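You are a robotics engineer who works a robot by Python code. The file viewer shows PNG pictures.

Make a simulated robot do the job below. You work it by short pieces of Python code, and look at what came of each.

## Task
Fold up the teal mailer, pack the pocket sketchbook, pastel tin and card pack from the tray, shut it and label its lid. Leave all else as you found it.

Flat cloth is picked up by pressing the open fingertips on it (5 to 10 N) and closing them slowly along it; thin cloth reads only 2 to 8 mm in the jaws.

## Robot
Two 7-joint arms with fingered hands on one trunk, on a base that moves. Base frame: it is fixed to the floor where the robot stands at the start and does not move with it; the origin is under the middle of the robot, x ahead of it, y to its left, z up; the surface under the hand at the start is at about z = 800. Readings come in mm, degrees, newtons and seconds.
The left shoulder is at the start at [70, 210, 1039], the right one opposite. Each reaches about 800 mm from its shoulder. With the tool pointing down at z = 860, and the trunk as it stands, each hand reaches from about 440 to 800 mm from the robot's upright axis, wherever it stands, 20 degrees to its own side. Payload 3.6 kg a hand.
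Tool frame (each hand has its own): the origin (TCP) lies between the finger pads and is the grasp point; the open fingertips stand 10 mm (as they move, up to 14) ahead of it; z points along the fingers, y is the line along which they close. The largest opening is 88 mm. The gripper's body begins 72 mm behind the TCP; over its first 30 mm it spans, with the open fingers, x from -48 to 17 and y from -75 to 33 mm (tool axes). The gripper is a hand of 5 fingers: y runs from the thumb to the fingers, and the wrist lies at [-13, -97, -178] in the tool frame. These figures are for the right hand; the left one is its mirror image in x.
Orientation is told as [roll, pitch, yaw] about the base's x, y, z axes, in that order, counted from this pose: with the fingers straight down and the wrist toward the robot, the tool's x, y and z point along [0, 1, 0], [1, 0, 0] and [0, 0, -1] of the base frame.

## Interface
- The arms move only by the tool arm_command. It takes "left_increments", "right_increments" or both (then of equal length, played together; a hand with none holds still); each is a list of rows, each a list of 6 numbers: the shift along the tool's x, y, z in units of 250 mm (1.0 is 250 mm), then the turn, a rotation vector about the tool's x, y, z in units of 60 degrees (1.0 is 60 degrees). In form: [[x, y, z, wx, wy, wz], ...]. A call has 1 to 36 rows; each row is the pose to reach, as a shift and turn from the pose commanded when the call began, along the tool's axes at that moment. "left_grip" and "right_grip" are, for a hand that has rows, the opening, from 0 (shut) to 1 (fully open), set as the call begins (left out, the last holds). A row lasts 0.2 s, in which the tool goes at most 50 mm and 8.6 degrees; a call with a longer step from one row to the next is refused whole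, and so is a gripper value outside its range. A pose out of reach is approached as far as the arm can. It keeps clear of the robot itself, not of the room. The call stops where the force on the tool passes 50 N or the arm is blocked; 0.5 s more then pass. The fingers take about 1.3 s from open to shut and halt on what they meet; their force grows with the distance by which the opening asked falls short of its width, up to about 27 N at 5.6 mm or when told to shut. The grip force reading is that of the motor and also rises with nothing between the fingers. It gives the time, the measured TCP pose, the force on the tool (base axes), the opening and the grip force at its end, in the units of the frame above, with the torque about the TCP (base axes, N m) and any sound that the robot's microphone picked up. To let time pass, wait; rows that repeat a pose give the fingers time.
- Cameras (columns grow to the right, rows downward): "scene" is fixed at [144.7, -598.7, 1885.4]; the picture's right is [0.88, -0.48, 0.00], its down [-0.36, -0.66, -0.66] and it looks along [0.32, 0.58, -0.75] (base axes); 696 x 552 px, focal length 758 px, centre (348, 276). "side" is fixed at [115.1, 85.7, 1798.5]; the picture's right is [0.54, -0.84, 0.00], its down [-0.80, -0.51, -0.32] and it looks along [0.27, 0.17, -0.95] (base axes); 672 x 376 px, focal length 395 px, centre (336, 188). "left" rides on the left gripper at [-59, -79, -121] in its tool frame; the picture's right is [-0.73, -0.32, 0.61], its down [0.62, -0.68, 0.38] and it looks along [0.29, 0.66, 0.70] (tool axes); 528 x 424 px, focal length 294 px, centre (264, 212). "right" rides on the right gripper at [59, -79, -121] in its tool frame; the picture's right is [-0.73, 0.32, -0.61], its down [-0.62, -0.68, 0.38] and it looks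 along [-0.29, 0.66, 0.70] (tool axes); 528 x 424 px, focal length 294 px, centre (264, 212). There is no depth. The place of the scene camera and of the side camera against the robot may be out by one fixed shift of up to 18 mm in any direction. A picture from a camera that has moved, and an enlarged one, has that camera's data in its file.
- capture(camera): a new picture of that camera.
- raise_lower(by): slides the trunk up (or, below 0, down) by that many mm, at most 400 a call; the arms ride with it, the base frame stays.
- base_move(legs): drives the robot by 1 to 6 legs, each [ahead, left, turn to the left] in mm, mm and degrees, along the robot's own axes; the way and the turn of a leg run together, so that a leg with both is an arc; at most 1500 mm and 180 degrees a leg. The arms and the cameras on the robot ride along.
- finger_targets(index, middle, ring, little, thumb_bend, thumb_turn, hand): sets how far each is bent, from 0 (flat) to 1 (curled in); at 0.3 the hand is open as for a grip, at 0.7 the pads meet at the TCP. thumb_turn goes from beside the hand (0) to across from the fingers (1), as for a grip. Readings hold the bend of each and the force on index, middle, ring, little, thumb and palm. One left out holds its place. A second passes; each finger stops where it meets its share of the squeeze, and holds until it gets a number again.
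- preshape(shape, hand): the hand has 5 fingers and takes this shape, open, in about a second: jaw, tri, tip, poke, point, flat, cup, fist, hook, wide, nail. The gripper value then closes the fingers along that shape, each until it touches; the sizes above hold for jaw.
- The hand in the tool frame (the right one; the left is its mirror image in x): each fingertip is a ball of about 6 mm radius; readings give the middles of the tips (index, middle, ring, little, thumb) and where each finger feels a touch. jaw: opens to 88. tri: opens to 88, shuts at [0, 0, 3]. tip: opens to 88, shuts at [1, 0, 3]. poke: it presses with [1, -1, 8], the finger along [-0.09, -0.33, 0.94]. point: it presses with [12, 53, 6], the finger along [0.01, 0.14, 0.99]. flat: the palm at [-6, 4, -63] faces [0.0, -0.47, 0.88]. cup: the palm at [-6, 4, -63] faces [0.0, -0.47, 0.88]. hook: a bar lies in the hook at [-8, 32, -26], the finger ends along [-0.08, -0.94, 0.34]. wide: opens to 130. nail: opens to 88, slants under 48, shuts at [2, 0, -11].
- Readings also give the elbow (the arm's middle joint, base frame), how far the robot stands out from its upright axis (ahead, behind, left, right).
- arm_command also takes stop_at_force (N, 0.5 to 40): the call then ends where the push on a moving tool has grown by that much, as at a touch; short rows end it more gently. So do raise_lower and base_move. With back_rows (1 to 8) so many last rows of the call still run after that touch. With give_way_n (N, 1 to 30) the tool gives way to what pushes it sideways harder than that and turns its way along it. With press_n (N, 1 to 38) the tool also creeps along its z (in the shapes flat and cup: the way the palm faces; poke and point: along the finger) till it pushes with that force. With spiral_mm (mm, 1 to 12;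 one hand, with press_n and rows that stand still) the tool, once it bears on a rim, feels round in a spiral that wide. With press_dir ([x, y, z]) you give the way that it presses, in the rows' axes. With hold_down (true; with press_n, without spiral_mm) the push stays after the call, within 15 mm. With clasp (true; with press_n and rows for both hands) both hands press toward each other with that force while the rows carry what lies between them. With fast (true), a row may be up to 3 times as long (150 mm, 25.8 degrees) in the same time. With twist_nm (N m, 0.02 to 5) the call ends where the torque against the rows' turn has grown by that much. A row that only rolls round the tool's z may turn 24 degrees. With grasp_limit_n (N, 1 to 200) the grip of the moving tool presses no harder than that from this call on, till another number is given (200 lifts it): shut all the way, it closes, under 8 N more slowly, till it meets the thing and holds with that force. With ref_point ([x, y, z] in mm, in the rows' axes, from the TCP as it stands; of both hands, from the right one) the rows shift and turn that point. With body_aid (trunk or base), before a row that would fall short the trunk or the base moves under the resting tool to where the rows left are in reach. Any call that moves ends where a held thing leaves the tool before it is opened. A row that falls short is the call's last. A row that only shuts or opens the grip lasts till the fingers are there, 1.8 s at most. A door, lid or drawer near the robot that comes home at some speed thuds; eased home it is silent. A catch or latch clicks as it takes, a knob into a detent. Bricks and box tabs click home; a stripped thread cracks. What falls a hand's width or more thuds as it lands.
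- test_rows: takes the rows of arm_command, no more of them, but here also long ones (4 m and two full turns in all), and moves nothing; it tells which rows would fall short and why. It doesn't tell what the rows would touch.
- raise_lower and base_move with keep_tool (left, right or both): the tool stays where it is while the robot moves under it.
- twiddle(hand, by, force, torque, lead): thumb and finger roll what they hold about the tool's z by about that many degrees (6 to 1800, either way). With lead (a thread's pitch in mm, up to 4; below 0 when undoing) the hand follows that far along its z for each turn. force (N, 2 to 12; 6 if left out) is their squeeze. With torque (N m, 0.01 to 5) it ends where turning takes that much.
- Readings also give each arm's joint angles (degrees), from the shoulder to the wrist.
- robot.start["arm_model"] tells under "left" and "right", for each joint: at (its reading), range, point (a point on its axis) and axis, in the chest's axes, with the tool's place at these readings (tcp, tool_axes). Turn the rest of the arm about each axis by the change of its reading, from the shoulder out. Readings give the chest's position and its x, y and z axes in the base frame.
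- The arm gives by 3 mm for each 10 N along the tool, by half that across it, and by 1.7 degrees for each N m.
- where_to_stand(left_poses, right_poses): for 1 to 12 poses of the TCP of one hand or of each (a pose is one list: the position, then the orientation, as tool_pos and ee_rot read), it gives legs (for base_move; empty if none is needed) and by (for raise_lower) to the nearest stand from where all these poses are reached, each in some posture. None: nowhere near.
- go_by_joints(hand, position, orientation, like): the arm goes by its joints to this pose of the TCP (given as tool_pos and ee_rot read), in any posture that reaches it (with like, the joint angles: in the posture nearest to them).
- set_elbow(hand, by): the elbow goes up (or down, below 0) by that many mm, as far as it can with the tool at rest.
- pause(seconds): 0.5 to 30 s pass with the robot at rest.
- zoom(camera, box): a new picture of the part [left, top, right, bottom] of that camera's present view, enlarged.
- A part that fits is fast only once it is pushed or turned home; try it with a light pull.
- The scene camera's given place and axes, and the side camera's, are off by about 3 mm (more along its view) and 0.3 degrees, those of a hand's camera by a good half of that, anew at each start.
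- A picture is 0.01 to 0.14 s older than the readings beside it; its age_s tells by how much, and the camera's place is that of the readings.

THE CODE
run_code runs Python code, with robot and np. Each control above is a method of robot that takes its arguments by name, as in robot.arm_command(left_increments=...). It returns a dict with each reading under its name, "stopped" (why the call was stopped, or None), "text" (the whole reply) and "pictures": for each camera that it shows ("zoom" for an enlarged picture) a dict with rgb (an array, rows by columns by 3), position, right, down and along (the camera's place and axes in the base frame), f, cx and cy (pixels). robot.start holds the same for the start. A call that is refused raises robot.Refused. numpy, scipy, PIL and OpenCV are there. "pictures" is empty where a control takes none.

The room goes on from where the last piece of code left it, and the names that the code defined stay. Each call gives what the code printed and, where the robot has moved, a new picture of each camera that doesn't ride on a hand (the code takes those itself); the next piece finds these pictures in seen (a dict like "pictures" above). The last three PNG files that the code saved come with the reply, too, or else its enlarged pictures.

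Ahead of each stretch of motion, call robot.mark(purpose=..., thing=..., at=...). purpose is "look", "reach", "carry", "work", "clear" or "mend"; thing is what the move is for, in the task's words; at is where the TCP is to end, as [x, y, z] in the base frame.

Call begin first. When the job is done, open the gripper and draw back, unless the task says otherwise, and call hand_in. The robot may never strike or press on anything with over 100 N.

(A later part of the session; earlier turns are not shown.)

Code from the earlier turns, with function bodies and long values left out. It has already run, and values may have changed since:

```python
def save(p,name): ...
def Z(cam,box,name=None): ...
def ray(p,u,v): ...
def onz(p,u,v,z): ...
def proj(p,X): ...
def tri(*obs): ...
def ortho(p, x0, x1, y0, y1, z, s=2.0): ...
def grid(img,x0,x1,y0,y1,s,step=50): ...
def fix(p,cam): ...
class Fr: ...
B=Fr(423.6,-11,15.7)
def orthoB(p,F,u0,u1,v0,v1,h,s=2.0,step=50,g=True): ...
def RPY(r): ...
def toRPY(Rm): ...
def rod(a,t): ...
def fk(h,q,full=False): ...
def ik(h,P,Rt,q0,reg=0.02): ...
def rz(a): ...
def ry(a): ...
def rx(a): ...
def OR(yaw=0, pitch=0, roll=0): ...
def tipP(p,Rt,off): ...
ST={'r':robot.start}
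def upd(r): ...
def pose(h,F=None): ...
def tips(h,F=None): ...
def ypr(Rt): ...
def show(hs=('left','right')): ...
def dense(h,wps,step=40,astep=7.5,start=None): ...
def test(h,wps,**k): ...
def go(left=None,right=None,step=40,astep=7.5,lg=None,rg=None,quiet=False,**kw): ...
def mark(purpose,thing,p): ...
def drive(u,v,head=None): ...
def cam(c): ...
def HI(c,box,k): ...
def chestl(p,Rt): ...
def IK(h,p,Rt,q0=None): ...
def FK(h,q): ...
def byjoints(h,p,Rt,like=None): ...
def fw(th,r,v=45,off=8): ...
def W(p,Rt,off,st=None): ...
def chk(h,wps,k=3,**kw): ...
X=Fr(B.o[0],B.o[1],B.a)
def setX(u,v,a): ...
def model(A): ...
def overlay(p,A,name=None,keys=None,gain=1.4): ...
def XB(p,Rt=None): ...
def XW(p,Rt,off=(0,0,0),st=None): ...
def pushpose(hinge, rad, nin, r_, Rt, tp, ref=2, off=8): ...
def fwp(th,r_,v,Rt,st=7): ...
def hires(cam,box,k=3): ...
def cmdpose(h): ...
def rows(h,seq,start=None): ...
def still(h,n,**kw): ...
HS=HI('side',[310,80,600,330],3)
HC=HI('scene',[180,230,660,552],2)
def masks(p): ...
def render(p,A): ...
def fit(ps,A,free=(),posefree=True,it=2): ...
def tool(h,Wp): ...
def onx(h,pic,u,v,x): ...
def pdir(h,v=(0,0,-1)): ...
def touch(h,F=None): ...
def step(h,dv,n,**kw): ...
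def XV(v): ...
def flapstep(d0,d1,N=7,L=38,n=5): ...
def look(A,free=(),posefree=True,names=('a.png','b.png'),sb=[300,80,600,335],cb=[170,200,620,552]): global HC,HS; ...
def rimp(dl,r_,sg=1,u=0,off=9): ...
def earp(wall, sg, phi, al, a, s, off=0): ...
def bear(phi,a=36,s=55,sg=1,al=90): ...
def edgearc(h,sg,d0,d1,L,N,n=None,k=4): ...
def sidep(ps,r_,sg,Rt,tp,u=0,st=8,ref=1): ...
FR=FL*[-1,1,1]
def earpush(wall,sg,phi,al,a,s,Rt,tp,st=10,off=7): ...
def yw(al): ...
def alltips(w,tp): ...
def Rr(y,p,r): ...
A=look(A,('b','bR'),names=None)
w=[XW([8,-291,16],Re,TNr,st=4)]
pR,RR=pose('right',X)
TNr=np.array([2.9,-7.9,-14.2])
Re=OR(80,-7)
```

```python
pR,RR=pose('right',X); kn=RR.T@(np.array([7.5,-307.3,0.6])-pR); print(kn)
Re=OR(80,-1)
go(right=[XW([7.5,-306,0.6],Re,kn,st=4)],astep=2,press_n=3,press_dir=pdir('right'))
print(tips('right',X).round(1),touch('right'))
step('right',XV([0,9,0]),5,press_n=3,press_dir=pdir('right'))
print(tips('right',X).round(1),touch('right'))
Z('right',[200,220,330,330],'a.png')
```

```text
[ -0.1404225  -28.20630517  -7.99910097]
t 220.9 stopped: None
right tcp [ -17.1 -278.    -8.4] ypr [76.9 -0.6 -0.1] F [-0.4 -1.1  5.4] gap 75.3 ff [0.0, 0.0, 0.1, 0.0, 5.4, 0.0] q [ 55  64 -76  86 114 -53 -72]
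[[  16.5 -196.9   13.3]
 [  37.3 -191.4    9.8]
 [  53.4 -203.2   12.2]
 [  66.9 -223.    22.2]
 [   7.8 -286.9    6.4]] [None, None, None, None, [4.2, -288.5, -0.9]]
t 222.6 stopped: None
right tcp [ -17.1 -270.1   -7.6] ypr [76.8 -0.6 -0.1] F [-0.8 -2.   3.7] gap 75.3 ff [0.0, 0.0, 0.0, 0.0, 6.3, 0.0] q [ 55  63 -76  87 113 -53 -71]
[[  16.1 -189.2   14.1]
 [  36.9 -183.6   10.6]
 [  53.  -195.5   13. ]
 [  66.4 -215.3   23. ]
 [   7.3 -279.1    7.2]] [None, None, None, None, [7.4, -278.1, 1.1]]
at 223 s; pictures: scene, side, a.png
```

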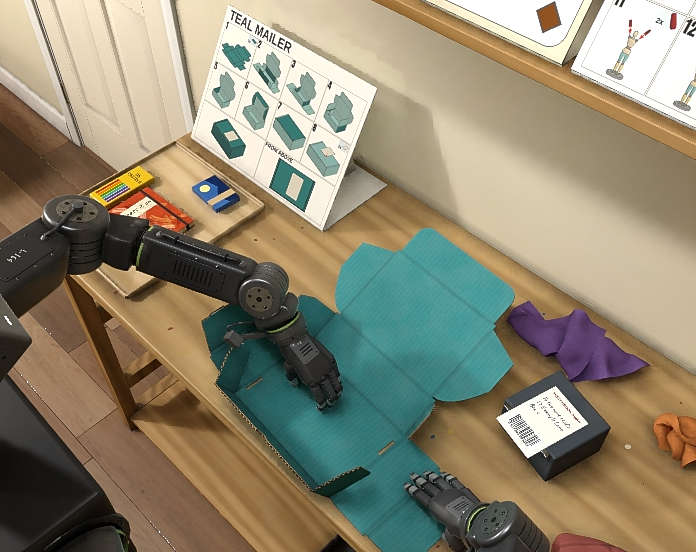

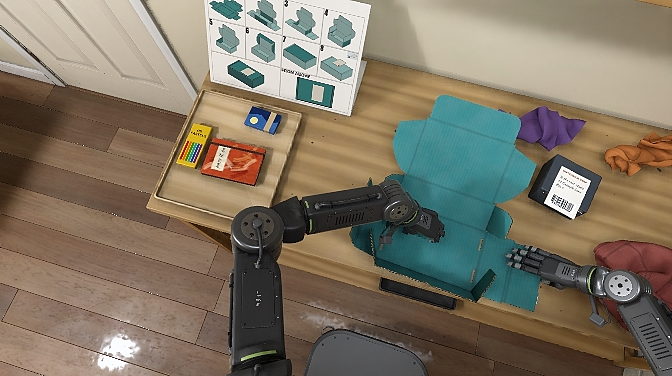

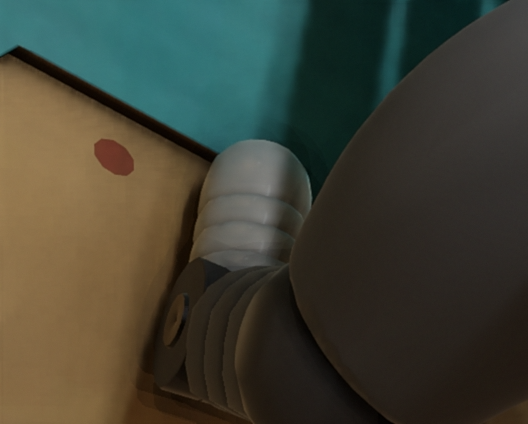

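```python
step('right',XV([0,3,0]),2,press_n=3,press_dir=pdir('right'))
print(tips('right',X).round(1),touch('right'))
Z('right',[200,220,330,330],'a.png')
```

```text
t 223.4 stopped: None
right tcp [ -16.9 -267.4   -8.6] ypr [76.8 -0.6 -0.1] F [-0.4 -4.1  4.5] gap 77.3 ff [0.1, 0.0, 0.1, 0.2, 6.4, 0.0] q [ 55  63 -76  87 112 -53 -70]
[[  16.2 -186.4   13.1]
 [  37.  -180.9    9.6]
 [  53.1 -192.8   12. ]
 [  66.5 -212.5   22. ]
 [   8.4 -278.     5.4]] [None, None, None, None, [5.7, -277.3, -0.1]]
at 223 s; pictures: scene, side, a.png
```

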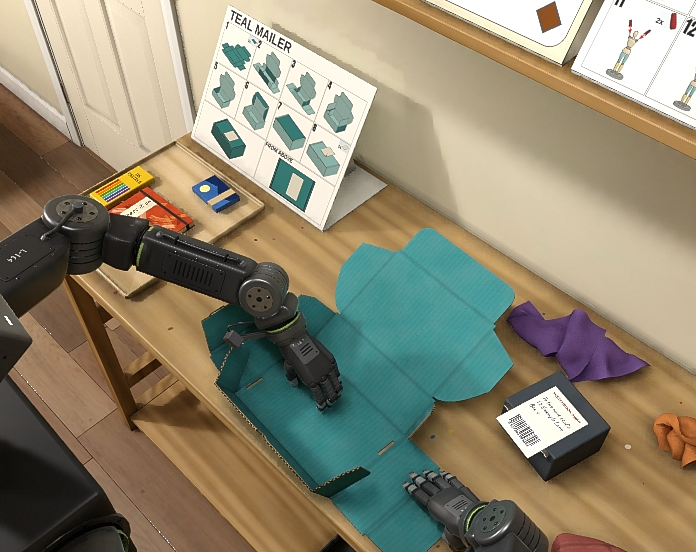

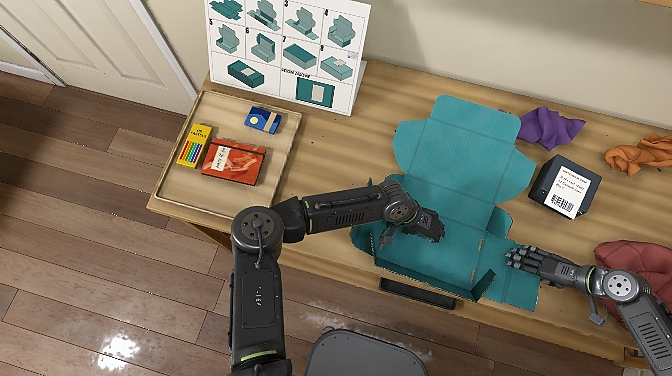

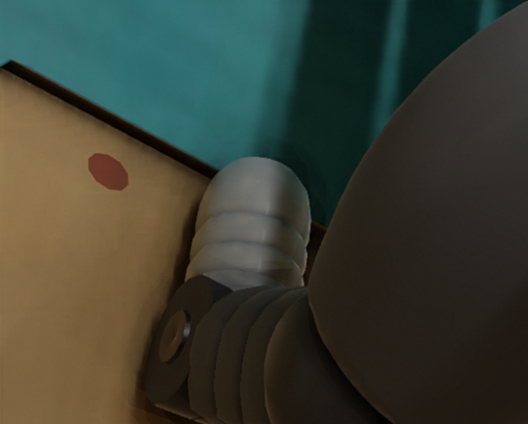

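```python
step('right',XV([0,2.5,0]),2,press_n=2,press_dir=pdir('right'))
print(tips('right',X)[4].round(1))
edgearc('right',-1,0,15,75,11,n=6)
Z('right',[130,120,400,340],'a.png'); Z('scene',[340,420,520,552],'b.png')
```

```text
t 224.2 stopped: None
right tcp [ -15.7 -266.2   -6.6] ypr [76.8 -0.5 -0.1] F [-0.5 -6.5  4.5] gap 78.2 ff [0.0, 0.0, 0.0, 0.0, 10.0, 0.0] q [ 55  63 -76  88 112 -53 -70]
[   9.1 -278.8    7.2]
t 225.9 stopped: None
right tcp [ -15.6 -262.8   10.6] ypr [76.8 -0.6 -0.2] F [  0.1 -12.1   1. ] gap 79.9 ff [0.1, 0.0, 0.0, 0.0, 13.1, 0.0] q [ 57  64 -76  90 111 -54 -67]
   tip [   8.9 -275.4   21.2] [None, None, None, None, [6.1, -272.4, 14.9]]
at 226 s; pictures: scene, side, a.png, b.png
```

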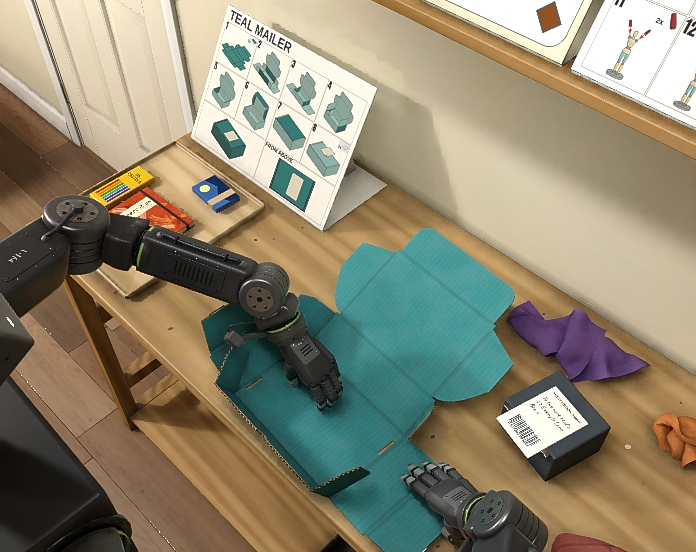

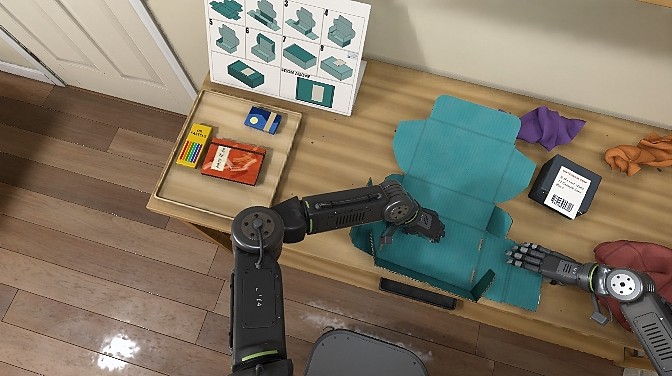

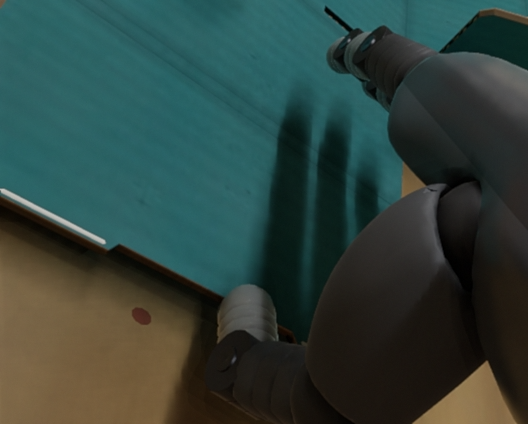

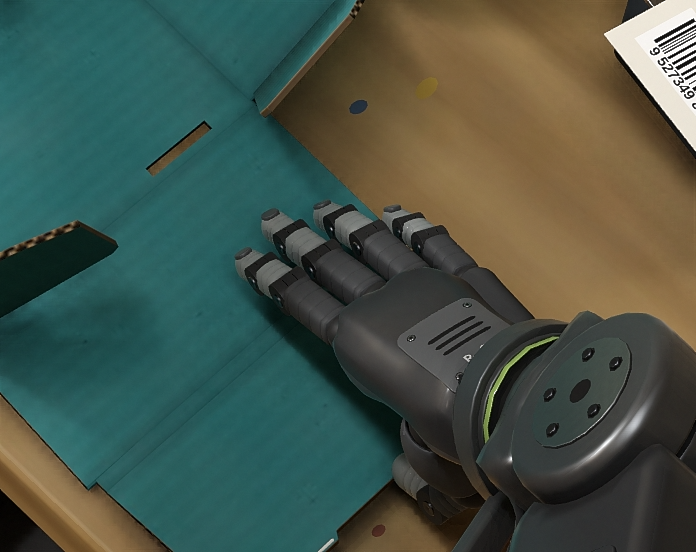

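```python
edgearc('right',-1,11,36,73,11)
edgearc('right',-1,36,60,73,10)
Z('right',[130,120,400,340],'a.png'); Z('scene',[340,400,520,552],'b.png')
```

```text
t 227.8 stopped: None
right tcp [ -15.3 -250.5   42.4] ypr [76.8 -0.6 -0.1] F [ -1.4 -11.2   6.3] gap 77.5 ff [0.0, 0.0, 0.1, 0.0, 12.5, 0.1] q [ 60  65 -75  94 109 -56 -61]
   tip [   8.8 -261.5   53.9] [None, None, None, None, [4.4, -257.2, 48.6]]
t 229.6 stopped: None
right tcp [ -13.6 -223.1   60.6] ypr [76.9 -0.6 -0.1] F [ 0.6  0.3 -0.2] gap 74.9 ff [0.0, 0.0, 0.0, 0.0, 0.0, 0.0] q [ 62  64 -74  98 107 -56 -55]
   tip [   8.1 -232.    74.4] []
at 230 s; pictures: scene, side, a.png, b.png
```

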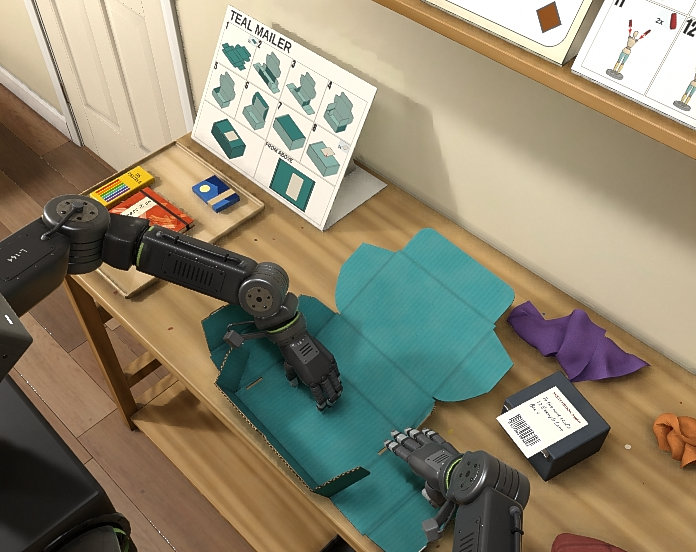

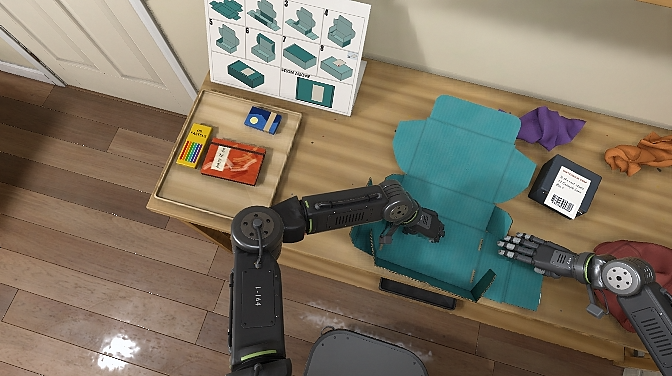

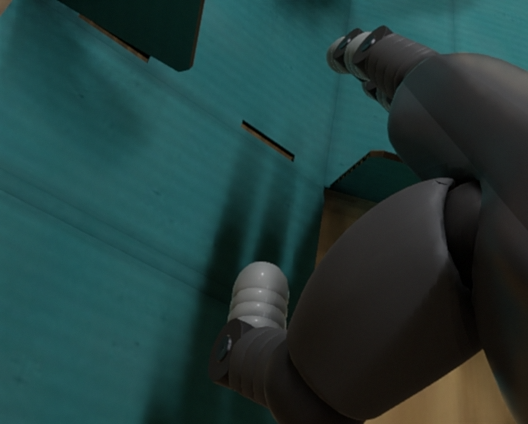

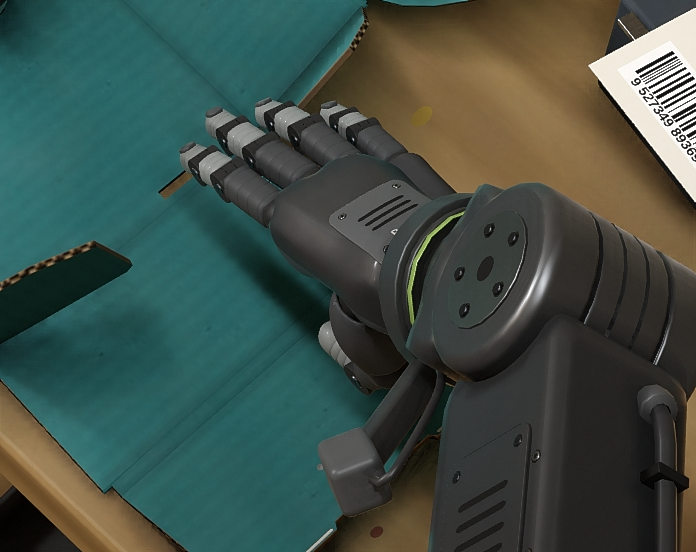

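```python
A['iR']=18
A=look(A,('iR','b'),names=None)
overlay(HC,A,'a.png'); overlay(HS,A,'b.png'); p=cam('right'); overlay(p,A,'c.png')
print(model(A)['iR'].round(1))
```

```text
uva [-13.8   0.9  -3.2] {'f': 66.4, 'lL': 1.9, 'bL': 62.0, 'iL': 47.0, 'sL': 36.0, 'fL': 70.0, 'b': 26.9, 'lid': -2.2, 'fR': 70.1, 'bR': 66.9, 'iR': 16.3} 10584
[[ -77.  -204.4    3.8]
 [  77.  -204.4    3.8]
 [  74.  -273.6   24. ]
 [ -74.  -273.6   24. ]]
at 230 s; pictures: a.png, b.png, c.png
```

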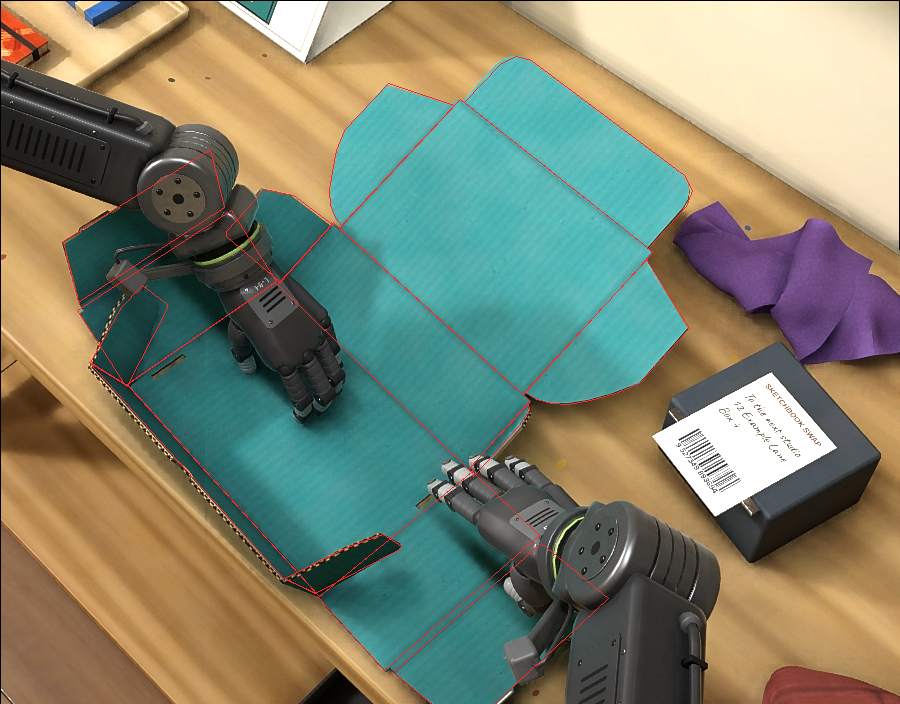

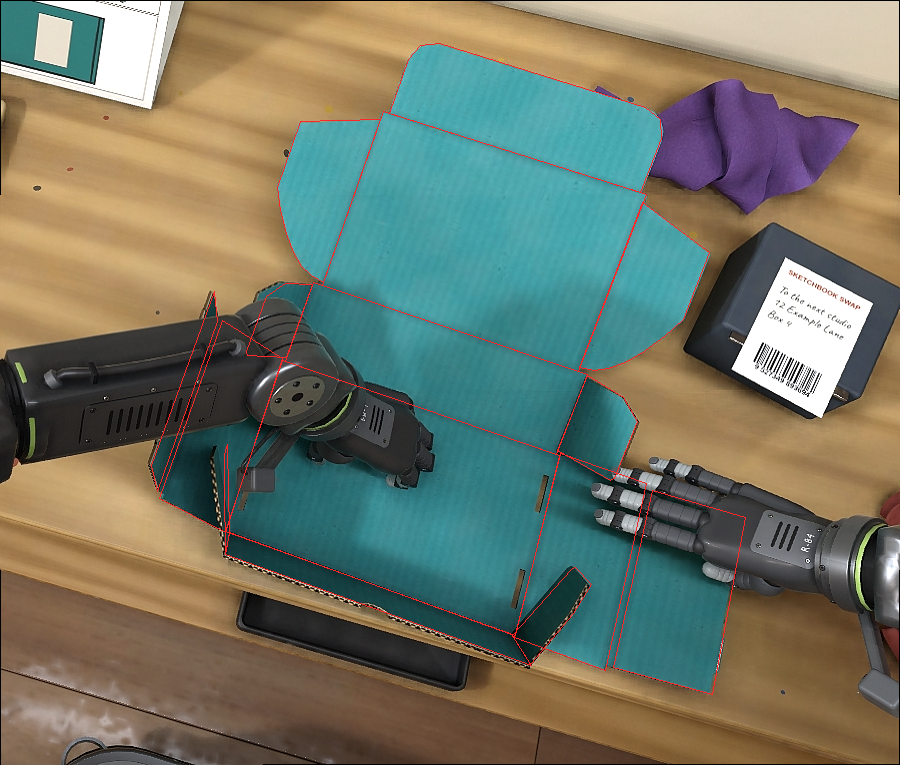

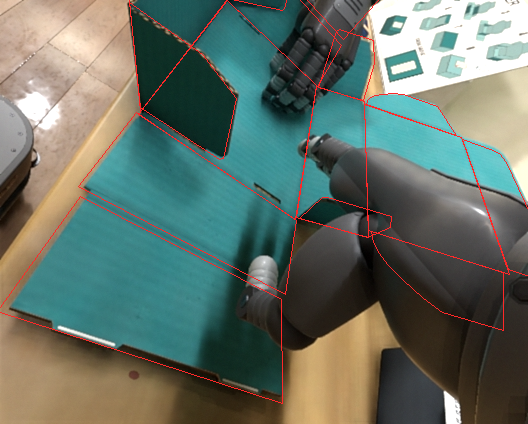

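```python
ps=cam('side'); p=Z('side',[560,220,672,320],'a.png')
for px in [(595,247),(596,262),(600,280),(604,295),(610,305)]: print(X.l(onz(ps,*px,810)).round())
Rw=OR(80,4); MR=FR[1]
wa=[XW([12,-220,70],OR(80,0),MR,st=45),XW([2,-288,42],OR(80,3),MR,st=40),XW([0,-290,9],Rw,MR,st=18)]
wb=[XW([0,-266,9],Rw,MR,st=12),XW([0,-251,25],Rw,MR,st=11),XW([0,-235,29],Rw,MR,st=11),XW([0,-205,21],Rw,MR,st=11),XW([0,-186,21],Rw,MR,st=10)]
wc=[sidep(ps_,62,-1,OR(80+ (ps_-30)/8,4-(ps_-30)/8),FR[:3],st=14) for ps_ in (32,44,56,68,80,90,95)]
for x in wa+wb+wc: print(alltips(x,np.vstack([FR,TNr])).tolist())
test('right',wa); test('right',wa+wb+wc); chk('right',wa+wb+wc)
```

```text
[ 132. -387.   10.]
[  95. -395.   10.]
[  54. -410.   10.]
[  22. -424.   10.]
[   3. -441.   10.]
[[-9.0, -225.0, 72.0], [12.0, -220.0, 70.0], [28.0, -230.0, 74.0], [43.0, -251.0, 85.0], [-17.0, -313.0, 68.0]]
[[-19.0, -293.0, 45.0], [2.0, -288.0, 42.0], [18.0, -298.0, 46.0], [33.0, -318.0, 59.0], [-27.0, -381.0, 45.0]]
[[-21.0, -295.0, 12.0], [-0.0, -290.0, 9.0], [16.0, -300.0, 13.0], [31.0, -320.0, 26.0], [-29.0, -383.0, 14.0]]
[[-21.0, -271.0, 12.0], [-0.0, -266.0, 9.0], [16.0, -276.0, 13.0], [31.0, -296.0, 26.0], [-29.0, -359.0, 14.0]]
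[[-21.0, -256.0, 28.0], [-0.0, -251.0, 25.0], [16.0, -261.0, 29.0], [31.0, -281.0, 42.0], [-29.0, -344.0, 30.0]]
[[-21.0, -240.0, 32.0], [-0.0, -235.0, 29.0], [16.0, -245.0, 33.0], [31.0, -265.0, 46.0], [-29.0, -328.0, 34.0]]
[[-21.0, -210.0, 24.0], [-0.0, -205.0, 21.0], [16.0, -215.0, 25.0], [31.0, -235.0, 38.0], [-29.0, -298.0, 26.0]]
[[-21.0, -191.0, 24.0], [-0.0, -186.0, 21.0], [16.0, -196.0, 25.0], [31.0, -216.0, 38.0], [-29.0, -279.0, 26.0]]
[[-21.0, -186.0, 32.0], [0.0, -181.0, 29.0], [16.0, -190.0, 33.0], [31.0, -210.0, 46.0], [-29.0, -274.0, 33.0]]
[[-21.0, -180.0, 43.0], [-0.0, -174.0, 40.0], [16.0, -183.0, 44.0], [32.0, -203.0, 56.0], [-26.0, -268.0, 42.0]]
[[-20.0, -171.0, 52.0], [0.0, -165.0, 50.0], [16.0, -174.0, 53.0], [33.0, -194.0, 65.0], [-24.0, -260.0, 49.0]]
[[-20.0, -161.0, 59.0], [-0.0, -154.0, 57.0], [16.0, -163.0, 61.0], [33.0, -183.0, 72.0], [-21.0, -250.0, 54.0]]
[[-20.0, -150.0, 64.0], [0.0, -142.0, 62.0], [17.0, -150.0, 65.0], [34.0, -170.0, 77.0], [-19.0, -238.0, 56.0]]
[[-20.0, -140.0, 66.0], [-0.0, -132.0, 64.0], [17.0, -139.0, 68.0], [35.0, -159.0, 78.0], [-17.0, -228.0, 56.0]]
[[-20.0, -134.0, 67.0], [-0.0, -126.0, 65.0], [17.0, -134.0, 68.0], [35.0, -154.0, 78.0], [-16.0, -222.0, 56.0]]
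right 6 every row is in reach
right fingertips at the last pose, as now bent (base frame): [[453.0, -305.0, 814.0], [472.0, -296.0, 809.0], [490.0, -303.0, 813.0], [509.0, -319.0, 825.0], [464.0, -395.0, 813.0]]
right 24 every row is in reach
right fingertips at the last pose, as now bent (base frame): [[420.0, -148.0, 869.0], [437.0, -136.0, 866.0], [456.0, -141.0, 868.0], [477.0, -156.0, 877.0], [443.0, -235.0, 855.0]]
[ -29. -264.   57.] [ 60.  69. -74.  97. 111. -57. -62.] 0.0
[ -58. -372.   30.] [ 56.  76. -75.  87. 118. -61. -80.] 0.0
[ -59. -362.   -1.] [ 54.  74. -77.  87. 117. -57. -80.] 0.0
[ -58. -335.   15.] [ 56.  74. -77.  92. 113. -57. -73.] 0.0
[ -56. -309.   16.] [ 57.  73. -78.  96. 110. -55. -68.] 0.0
[ -55. -280.   11.] [ 57.  70. -79.  98. 107. -53. -62.] 0.0
[ -51. -259.   27.] [ 59.  69. -78. 100. 107. -54. -61.] 0.0
[ -42. -228.   42.] [ 59.  66. -77.  99. 112. -56. -65.] 0.0
at 230 s; pictures: scene, side, a.png
```

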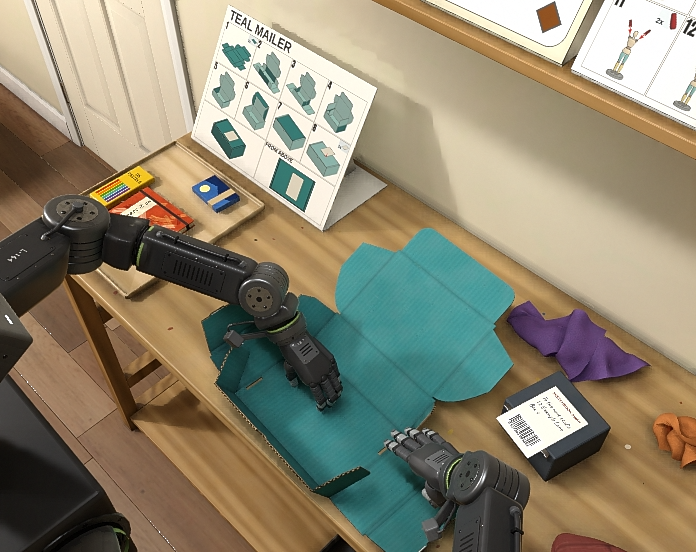

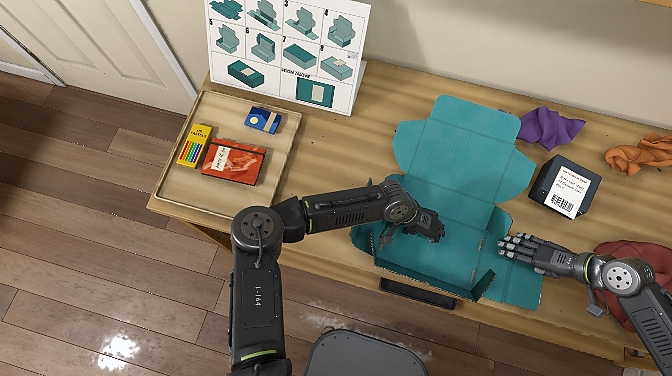

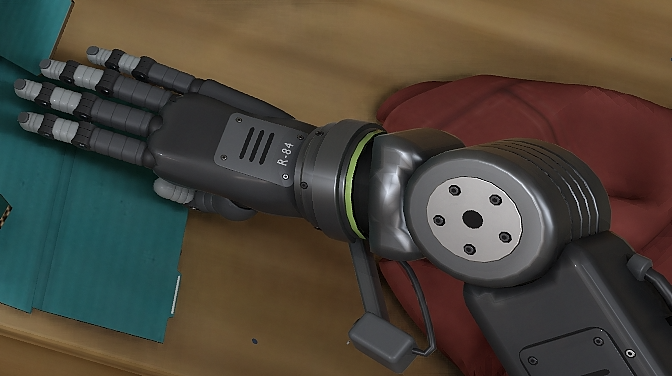

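```python
mark('mend','mailer right side panel',wb[0][0])
go(right=wa+wb[:1])
print(tips('right',X).round(1),touch('right'))
mark('work','mailer right side wall',wc[-1][0])
r=go(right=wb[1:],stop_at_force=8)
print(tips('right',X).round(1),touch('right'))
A['sR']=24;A['iR']=28
A=look(A,('iR','sR'),names=None)
overlay(HC,A,'a.png'); save(cam('right'),'c.png')
```

```text
t 231.8 stopped: None
right tcp [ -58.7 -350.4   -1.8] ypr [76.7  3.9 -0. ] F [ 0.7 -1.2  0.5] gap 74.9 ff [0.0, 0.5, 0.0, 0.0, 0.0, 0.1] q [ 50  74 -72  89 114 -57 -77]
[[ -20.4 -270.3   13.5]
 [   0.4 -265.1    9.2]
 [  16.5 -276.8   12.3]
 [  31.1 -296.6   24.3]
 [ -29.5 -360.5   12.7]] [None, [-1.8, -270.6, 22.1], None, None, None]
t 236.4 stopped: None
right tcp [ -55.6 -269.2   11.5] ypr [77.  4.  0.] F [-0.7 -0.6 -1.6] gap 79.0 ff [2.0, 0.0, 0.0, 0.0, 0.0, 0.1] q [ 53  70 -74 100 104 -53 -60]
[[ -16.8 -185.5   31.6]
 [  -2.9 -185.2   21.1]
 [  14.6 -195.3   25.5]
 [  29.3 -215.    37.5]
 [ -30.9 -279.3   26. ]] [[-20.2, -192.5, 42.7], None, None, None, None]
uva [-13.8   1.   -3.2] {'f': 66.4, 'lL': 1.9, 'bL': 62.0, 'iL': 47.0, 'sL': 36.0, 'fL': 70.0, 'b': 26.9, 'lid': -2.2, 'fR': 70.1, 'bR': 66.9, 'iR': 28.6, 'sR': 30.4} 10789
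at 237 s; pictures: scene, side, a.png, c.png
```

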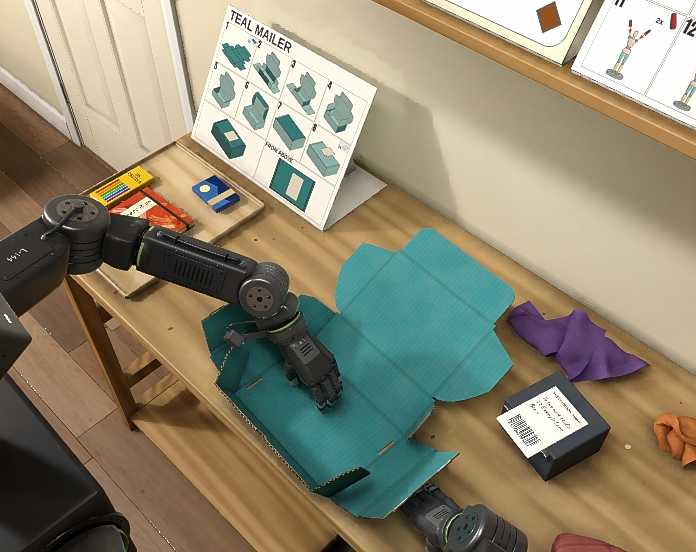

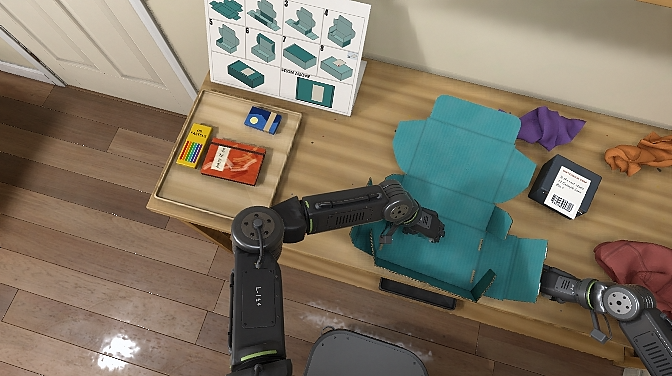

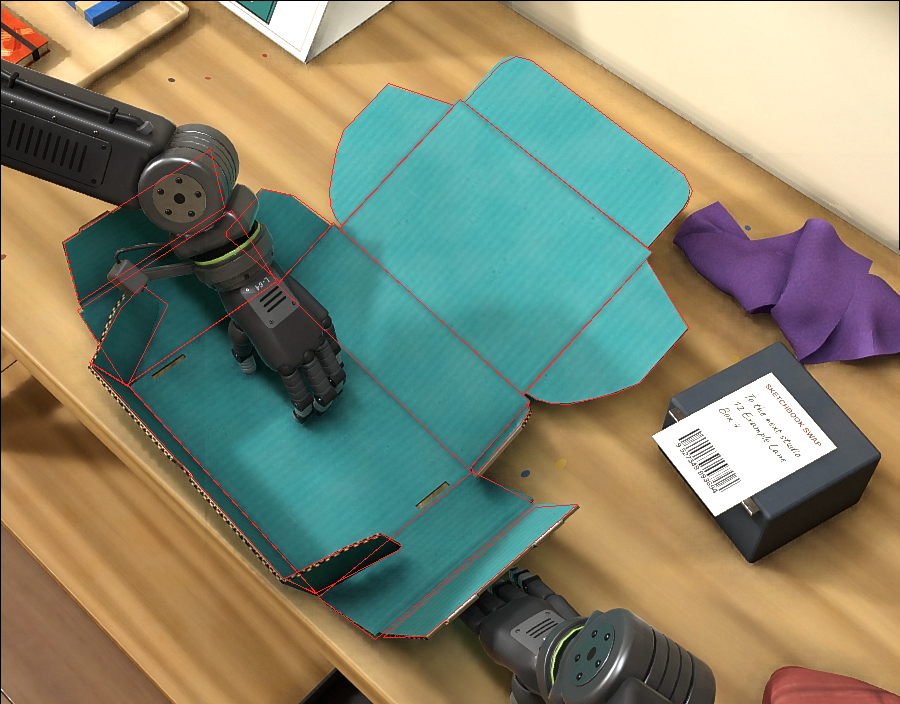

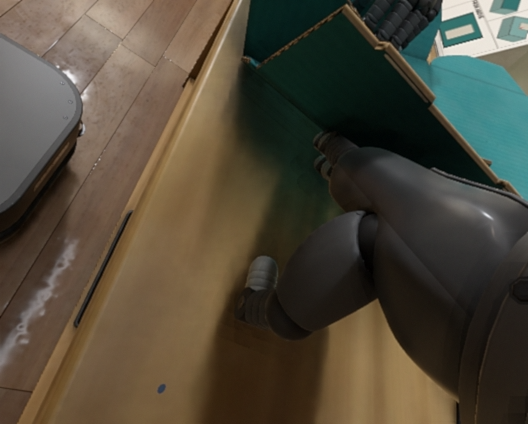

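```python
wc=[sidep(ps_,56,-1,OR(80+ (ps_-30)/8,4-(ps_-30)/8),FR[:3],st=12) for ps_ in (32,44,56,68,80,88)]
r=go(right=wc)
print(tips('right',X).round(1),touch('right'))
A['sR']=88;A['fR']=88;A['bR']=88
A=look(A,('iR','sR'),names=None)
overlay(HC,A,'a.png'); overlay(HS,A,'b.png')
```

```text
t 238.7 stopped: None
right tcp [ -38.7 -220.4   36.7] ypr [83.7 -3.1  0.3] F [ 0.2 -2.3 -1.5] gap 74.2 ff [0.0, 2.4, 0.1, 0.0, 0.0, 0.0] q [ 57  65 -74  98 111 -56 -66]
[[ -18.8 -142.6   61.3]
 [   0.9 -136.4   57. ]
 [  19.4 -143.8   60.6]
 [  36.4 -163.    70.4]
 [ -15.4 -231.4   50.8]] [None, [-1.3, -128.8, 58.0], None, None, None]
uva [-13.8   0.9  -3.2] {'f': 66.4, 'lL': 1.9, 'bL': 62.0, 'iL': 47.0, 'sL': 36.0, 'fL': 70.0, 'b': 26.9, 'lid': -2.2, 'fR': 88.0, 'bR': 88.0, 'iR': 32.8, 'sR': 84.4} 8789
at 239 s; pictures: scene, side, a.png, b.png
```

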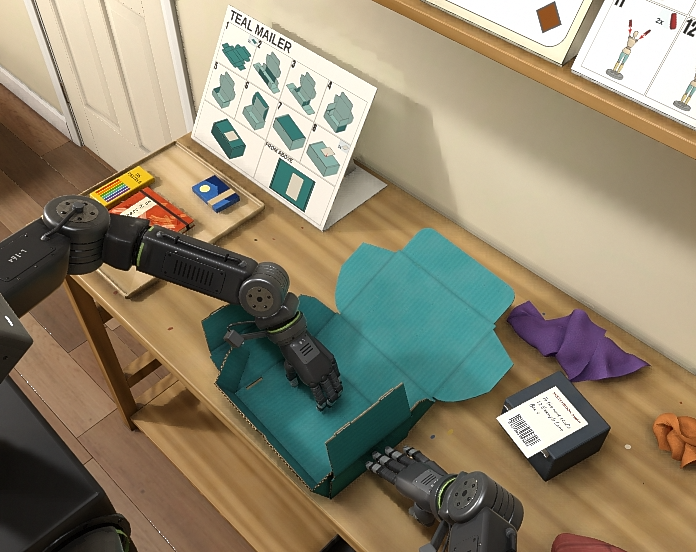

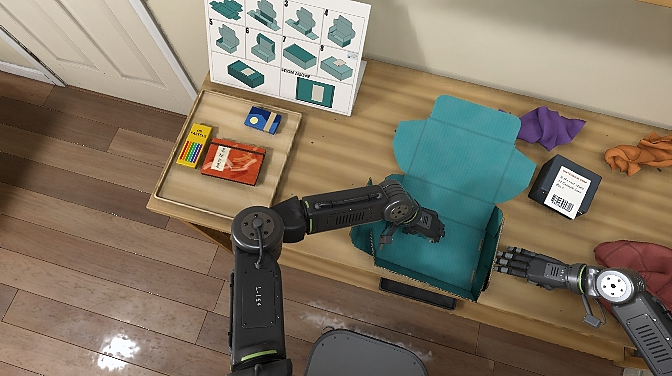

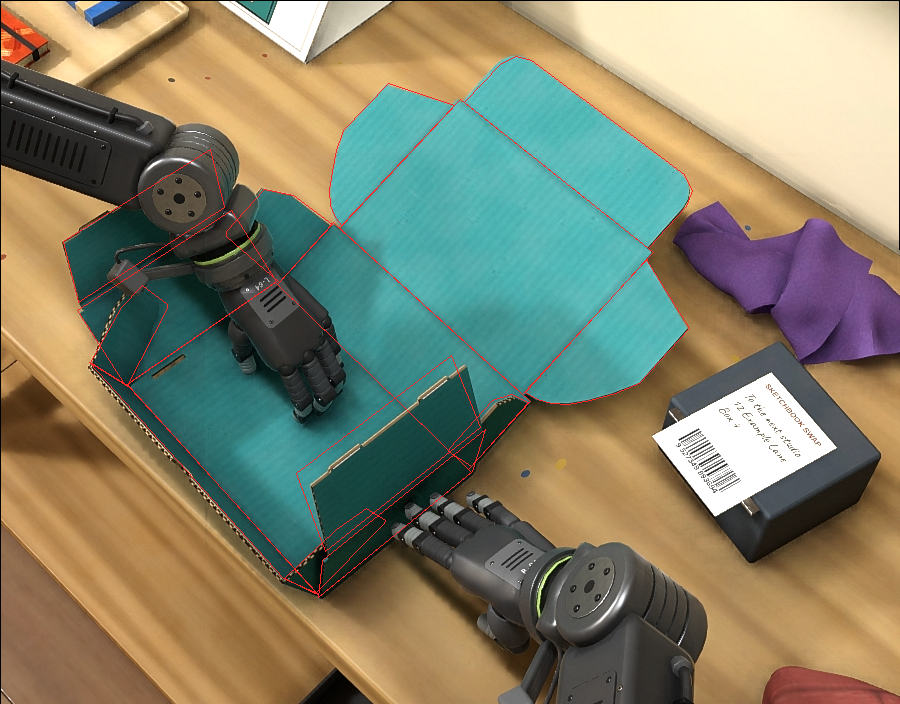

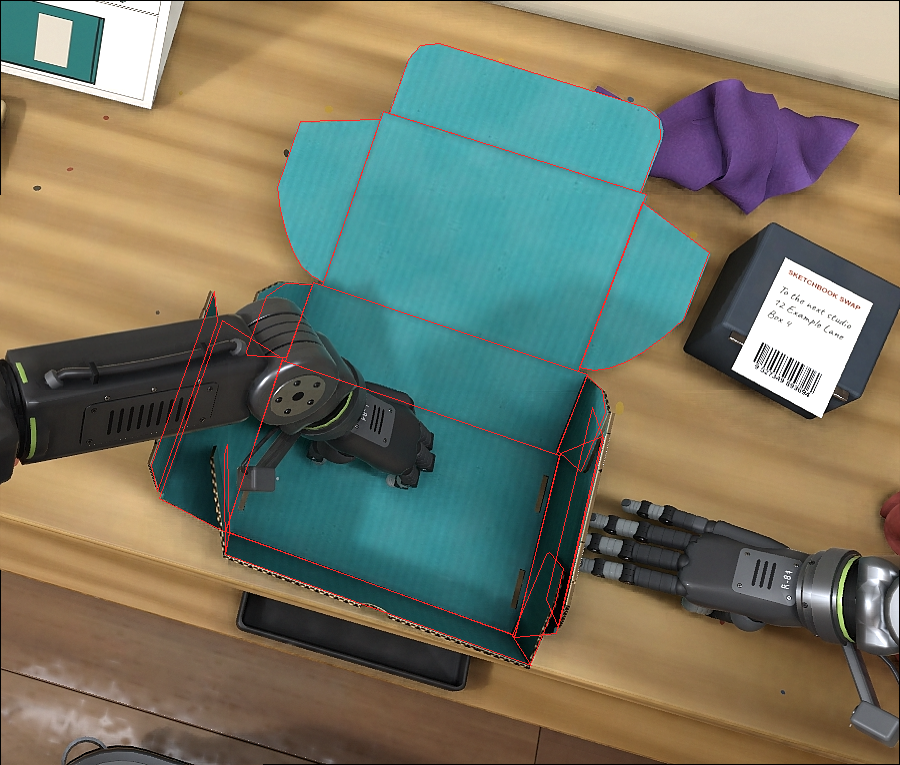

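```python
def earR(wall,sg,phi,al,ga):
    p0=earp(wall,sg,phi,al,0,0); ra=earp(wall,sg,phi,al,1,0)-p0; es=earp(wall,sg,phi,al,0,1)-p0; no=earp(wall,sg,phi,al,0,0,1)-p0
    g=np.radians(ga); y=-no; z=-ra*np.cos(g)-es*np.sin(g); return np.c_[np.cross(y,z),y,z]
def earW(wall,sg,phi,al,ga,a=36,s=55,back=0,st=12):
    Rt=earR(wall,sg,phi,al,ga); return XB(earp(wall,sg,phi,al,a,s,1.5)-back*Rt[:,2],Rt)+(st,)
go(right=[sidep(96,56,-1,OR(88,-4),FR[:3],st=5)],quiet=False)
print(tips('right',X).round(1),touch('right'))
w=[sidep(70,56,-1,OR(86,-2),FR[:3],st=25),XW([0,-195,44],OR(84,0),MR,st=30),XW([12,-245,52],OR(84,2),MR,st=35)]
mark('clear','mailer right side wall',w[-1][0])
go(right=w)
upd(robot.preshape(shape='jaw',hand='right'))
A['sR']=45;A['iR']=20;A['fR']=70;A['bR']=68
A=look(A,('iR','sR','b','bR'),names=None)
overlay(HC,A,'a.png'); overlay(HS,A,'b.png'); print(model(A)['iR'].round())
wp=[earW(1,-1,27,90,48,back=55,st=35),earW(1,-1,27,90,48)]
for x in wp: print(X.l(B.w(x[0])).round(), np.round(RPYinv(x[1]),1) if 'RPYinv' in globals() else x[1].round(2))
```

```text
t 239.8 stopped: None
right tcp [ -38.5 -211.8   35.6] ypr [84.7 -3.9 -0.2] F [ 1.4 -3.9 -0.3] gap 74.5 ff [0.1, 3.2, 0.0, 0.0, 0.0, 0.0] q [ 57  64 -74  98 111 -56 -66]
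[[ -20.6 -134.4   61.2]
 [  -0.4 -126.1   57. ]
 [  17.6 -134.9   60.9]
 [  34.8 -154.    70.5]
 [ -15.9 -223.7   48.7]] [None, [-3.8, -120.2, 58.6], None, None, None]
t 241.8 stopped: None
right tcp [ -37.8 -331.5   38. ] ypr [81.   1.5  0.1] F [ 0.6 -0.1  0.8] gap 74.2 ff [0.1, 0.0, 0.0, 0.0, 0.1, 0.0] q [ 55  71 -70  88 115 -64 -77]
uva [-14.    1.1  -3.3] {'f': 66.4, 'lL': 1.9, 'bL': 62.0, 'iL': 47.0, 'sL': 36.0, 'fL': 70.0, 'b': 27.2, 'lid': -2.2, 'fR': 70.0, 'bR': 66.8, 'iR': 22.1, 'sR': 43.0} 10351
[[ -77. -182.   59.]
 [  77. -182.   59.]
 [  74. -212.  124.]
 [ -74. -212.  124.]]
[ 101. -122.  121.] [[-0.96  0.06 -0.26]
 [ 0.05  1.    0.01]
 [ 0.26  0.   -0.97]]
[  87. -122.   68.] [[-0.96  0.06 -0.26]
 [ 0.05  1.    0.01]
 [ 0.26  0.   -0.97]]
at 243 s; pictures: scene, side, a.png, b.png
```

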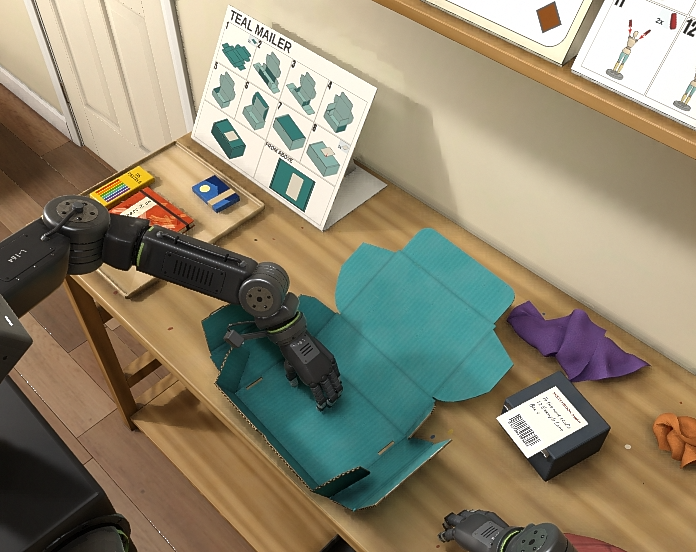

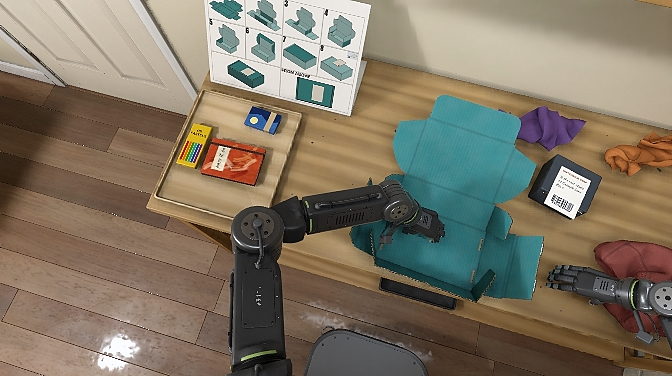

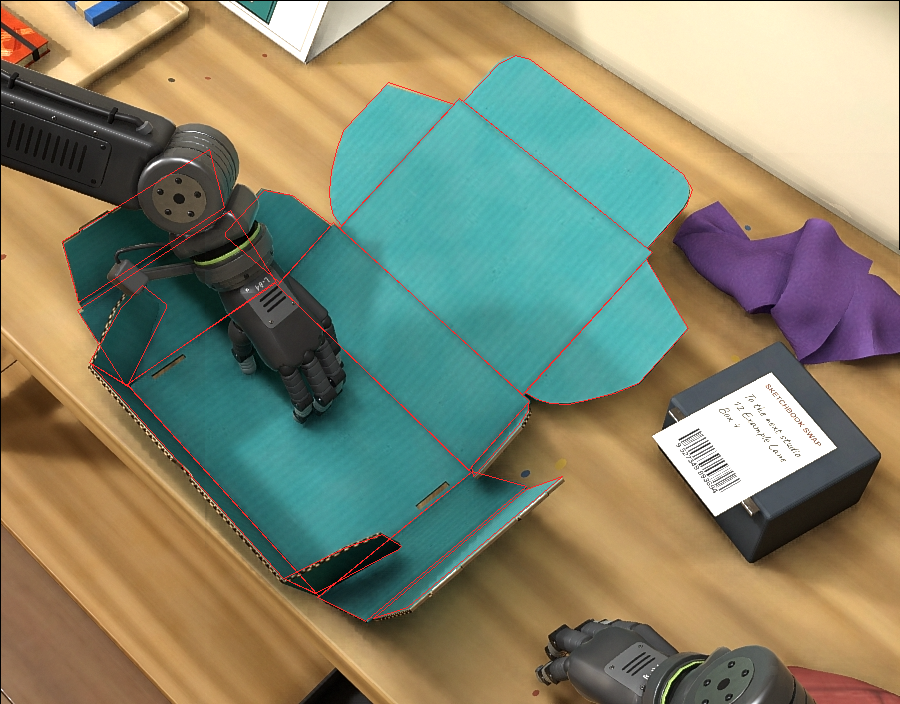

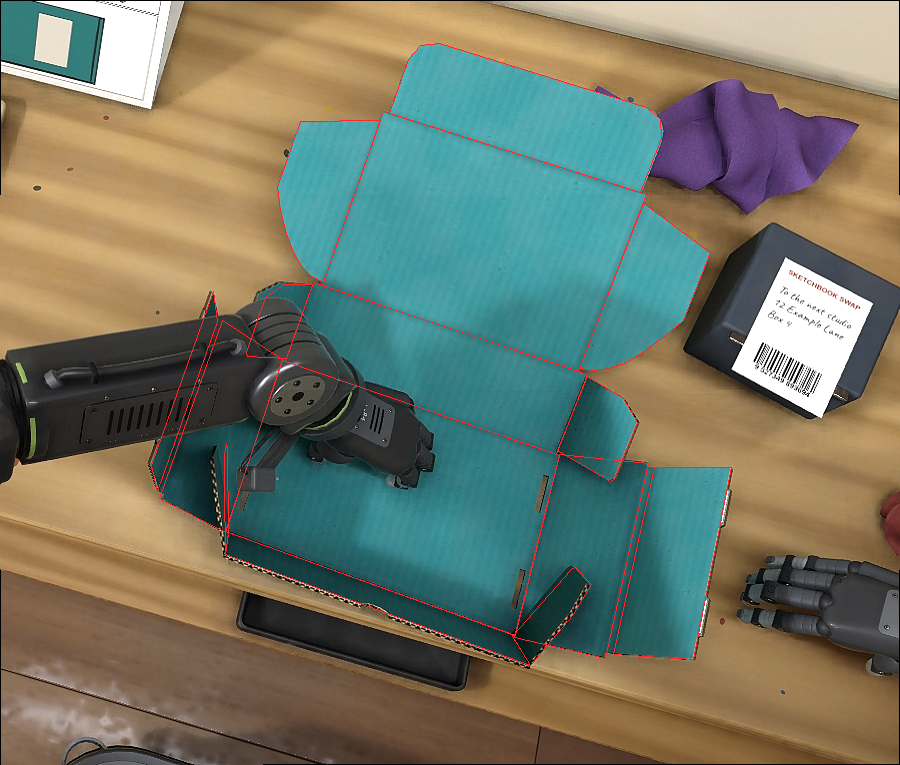

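```python
Rp=earR(1,-1,27,90,48)
w=[XB([55,-305,105],OR(86,0))+(45,),XB([100,-245,142],ry(8)@OR(89,0))+(45,),XB([104,-170,140],Rp)+(45,),earW(1,-1,27,90,48,back=50,st=35),earW(1,-1,27,90,48,st=22)]
wr=[earW(1,-1,ph,90+15*k,48-28*k,st=10) for ph,k in [(27+63*k,k) for k in np.linspace(0,1,8)[1:]]]
test('right',w+wr)
mark('reach','mailer right back ear',w[-1][0])
go(right=w,rg=0.8)
print(tips('right',X).round(1),touch('right'))
p=cam('right'); overlay(p,A,'c.png'); Z('side',[440,170,560,290],'a.png')
```

```text
right 26 every row is in reach
right fingertips at the last pose, as now bent (base frame): [[457.0, -62.0, 835.0], [471.0, -63.0, 838.0], [483.0, -61.0, 846.0], [490.0, -64.0, 868.0], [457.0, -162.0, 837.0]]
t 245.8 stopped: None
right tcp [  64.1 -126.2   67.8] ypr [86.6  0.3 14.7] F [0.2 0.1 0.2] gap 70.3 ff [0.1, 0.1, 0.0, 0.0, 0.1, 0.0] q [  84   30 -104   56  137  -70  -69]
[[  79.   -81.8   65.4]
 [  93.5  -81.5   62.2]
 [ 107.3  -80.9   62.4]
 [ 123.2  -80.7   70.9]
 [  84.7 -164.6   65.8]] []
at 246 s; pictures: scene, side, c.png, a.png
```

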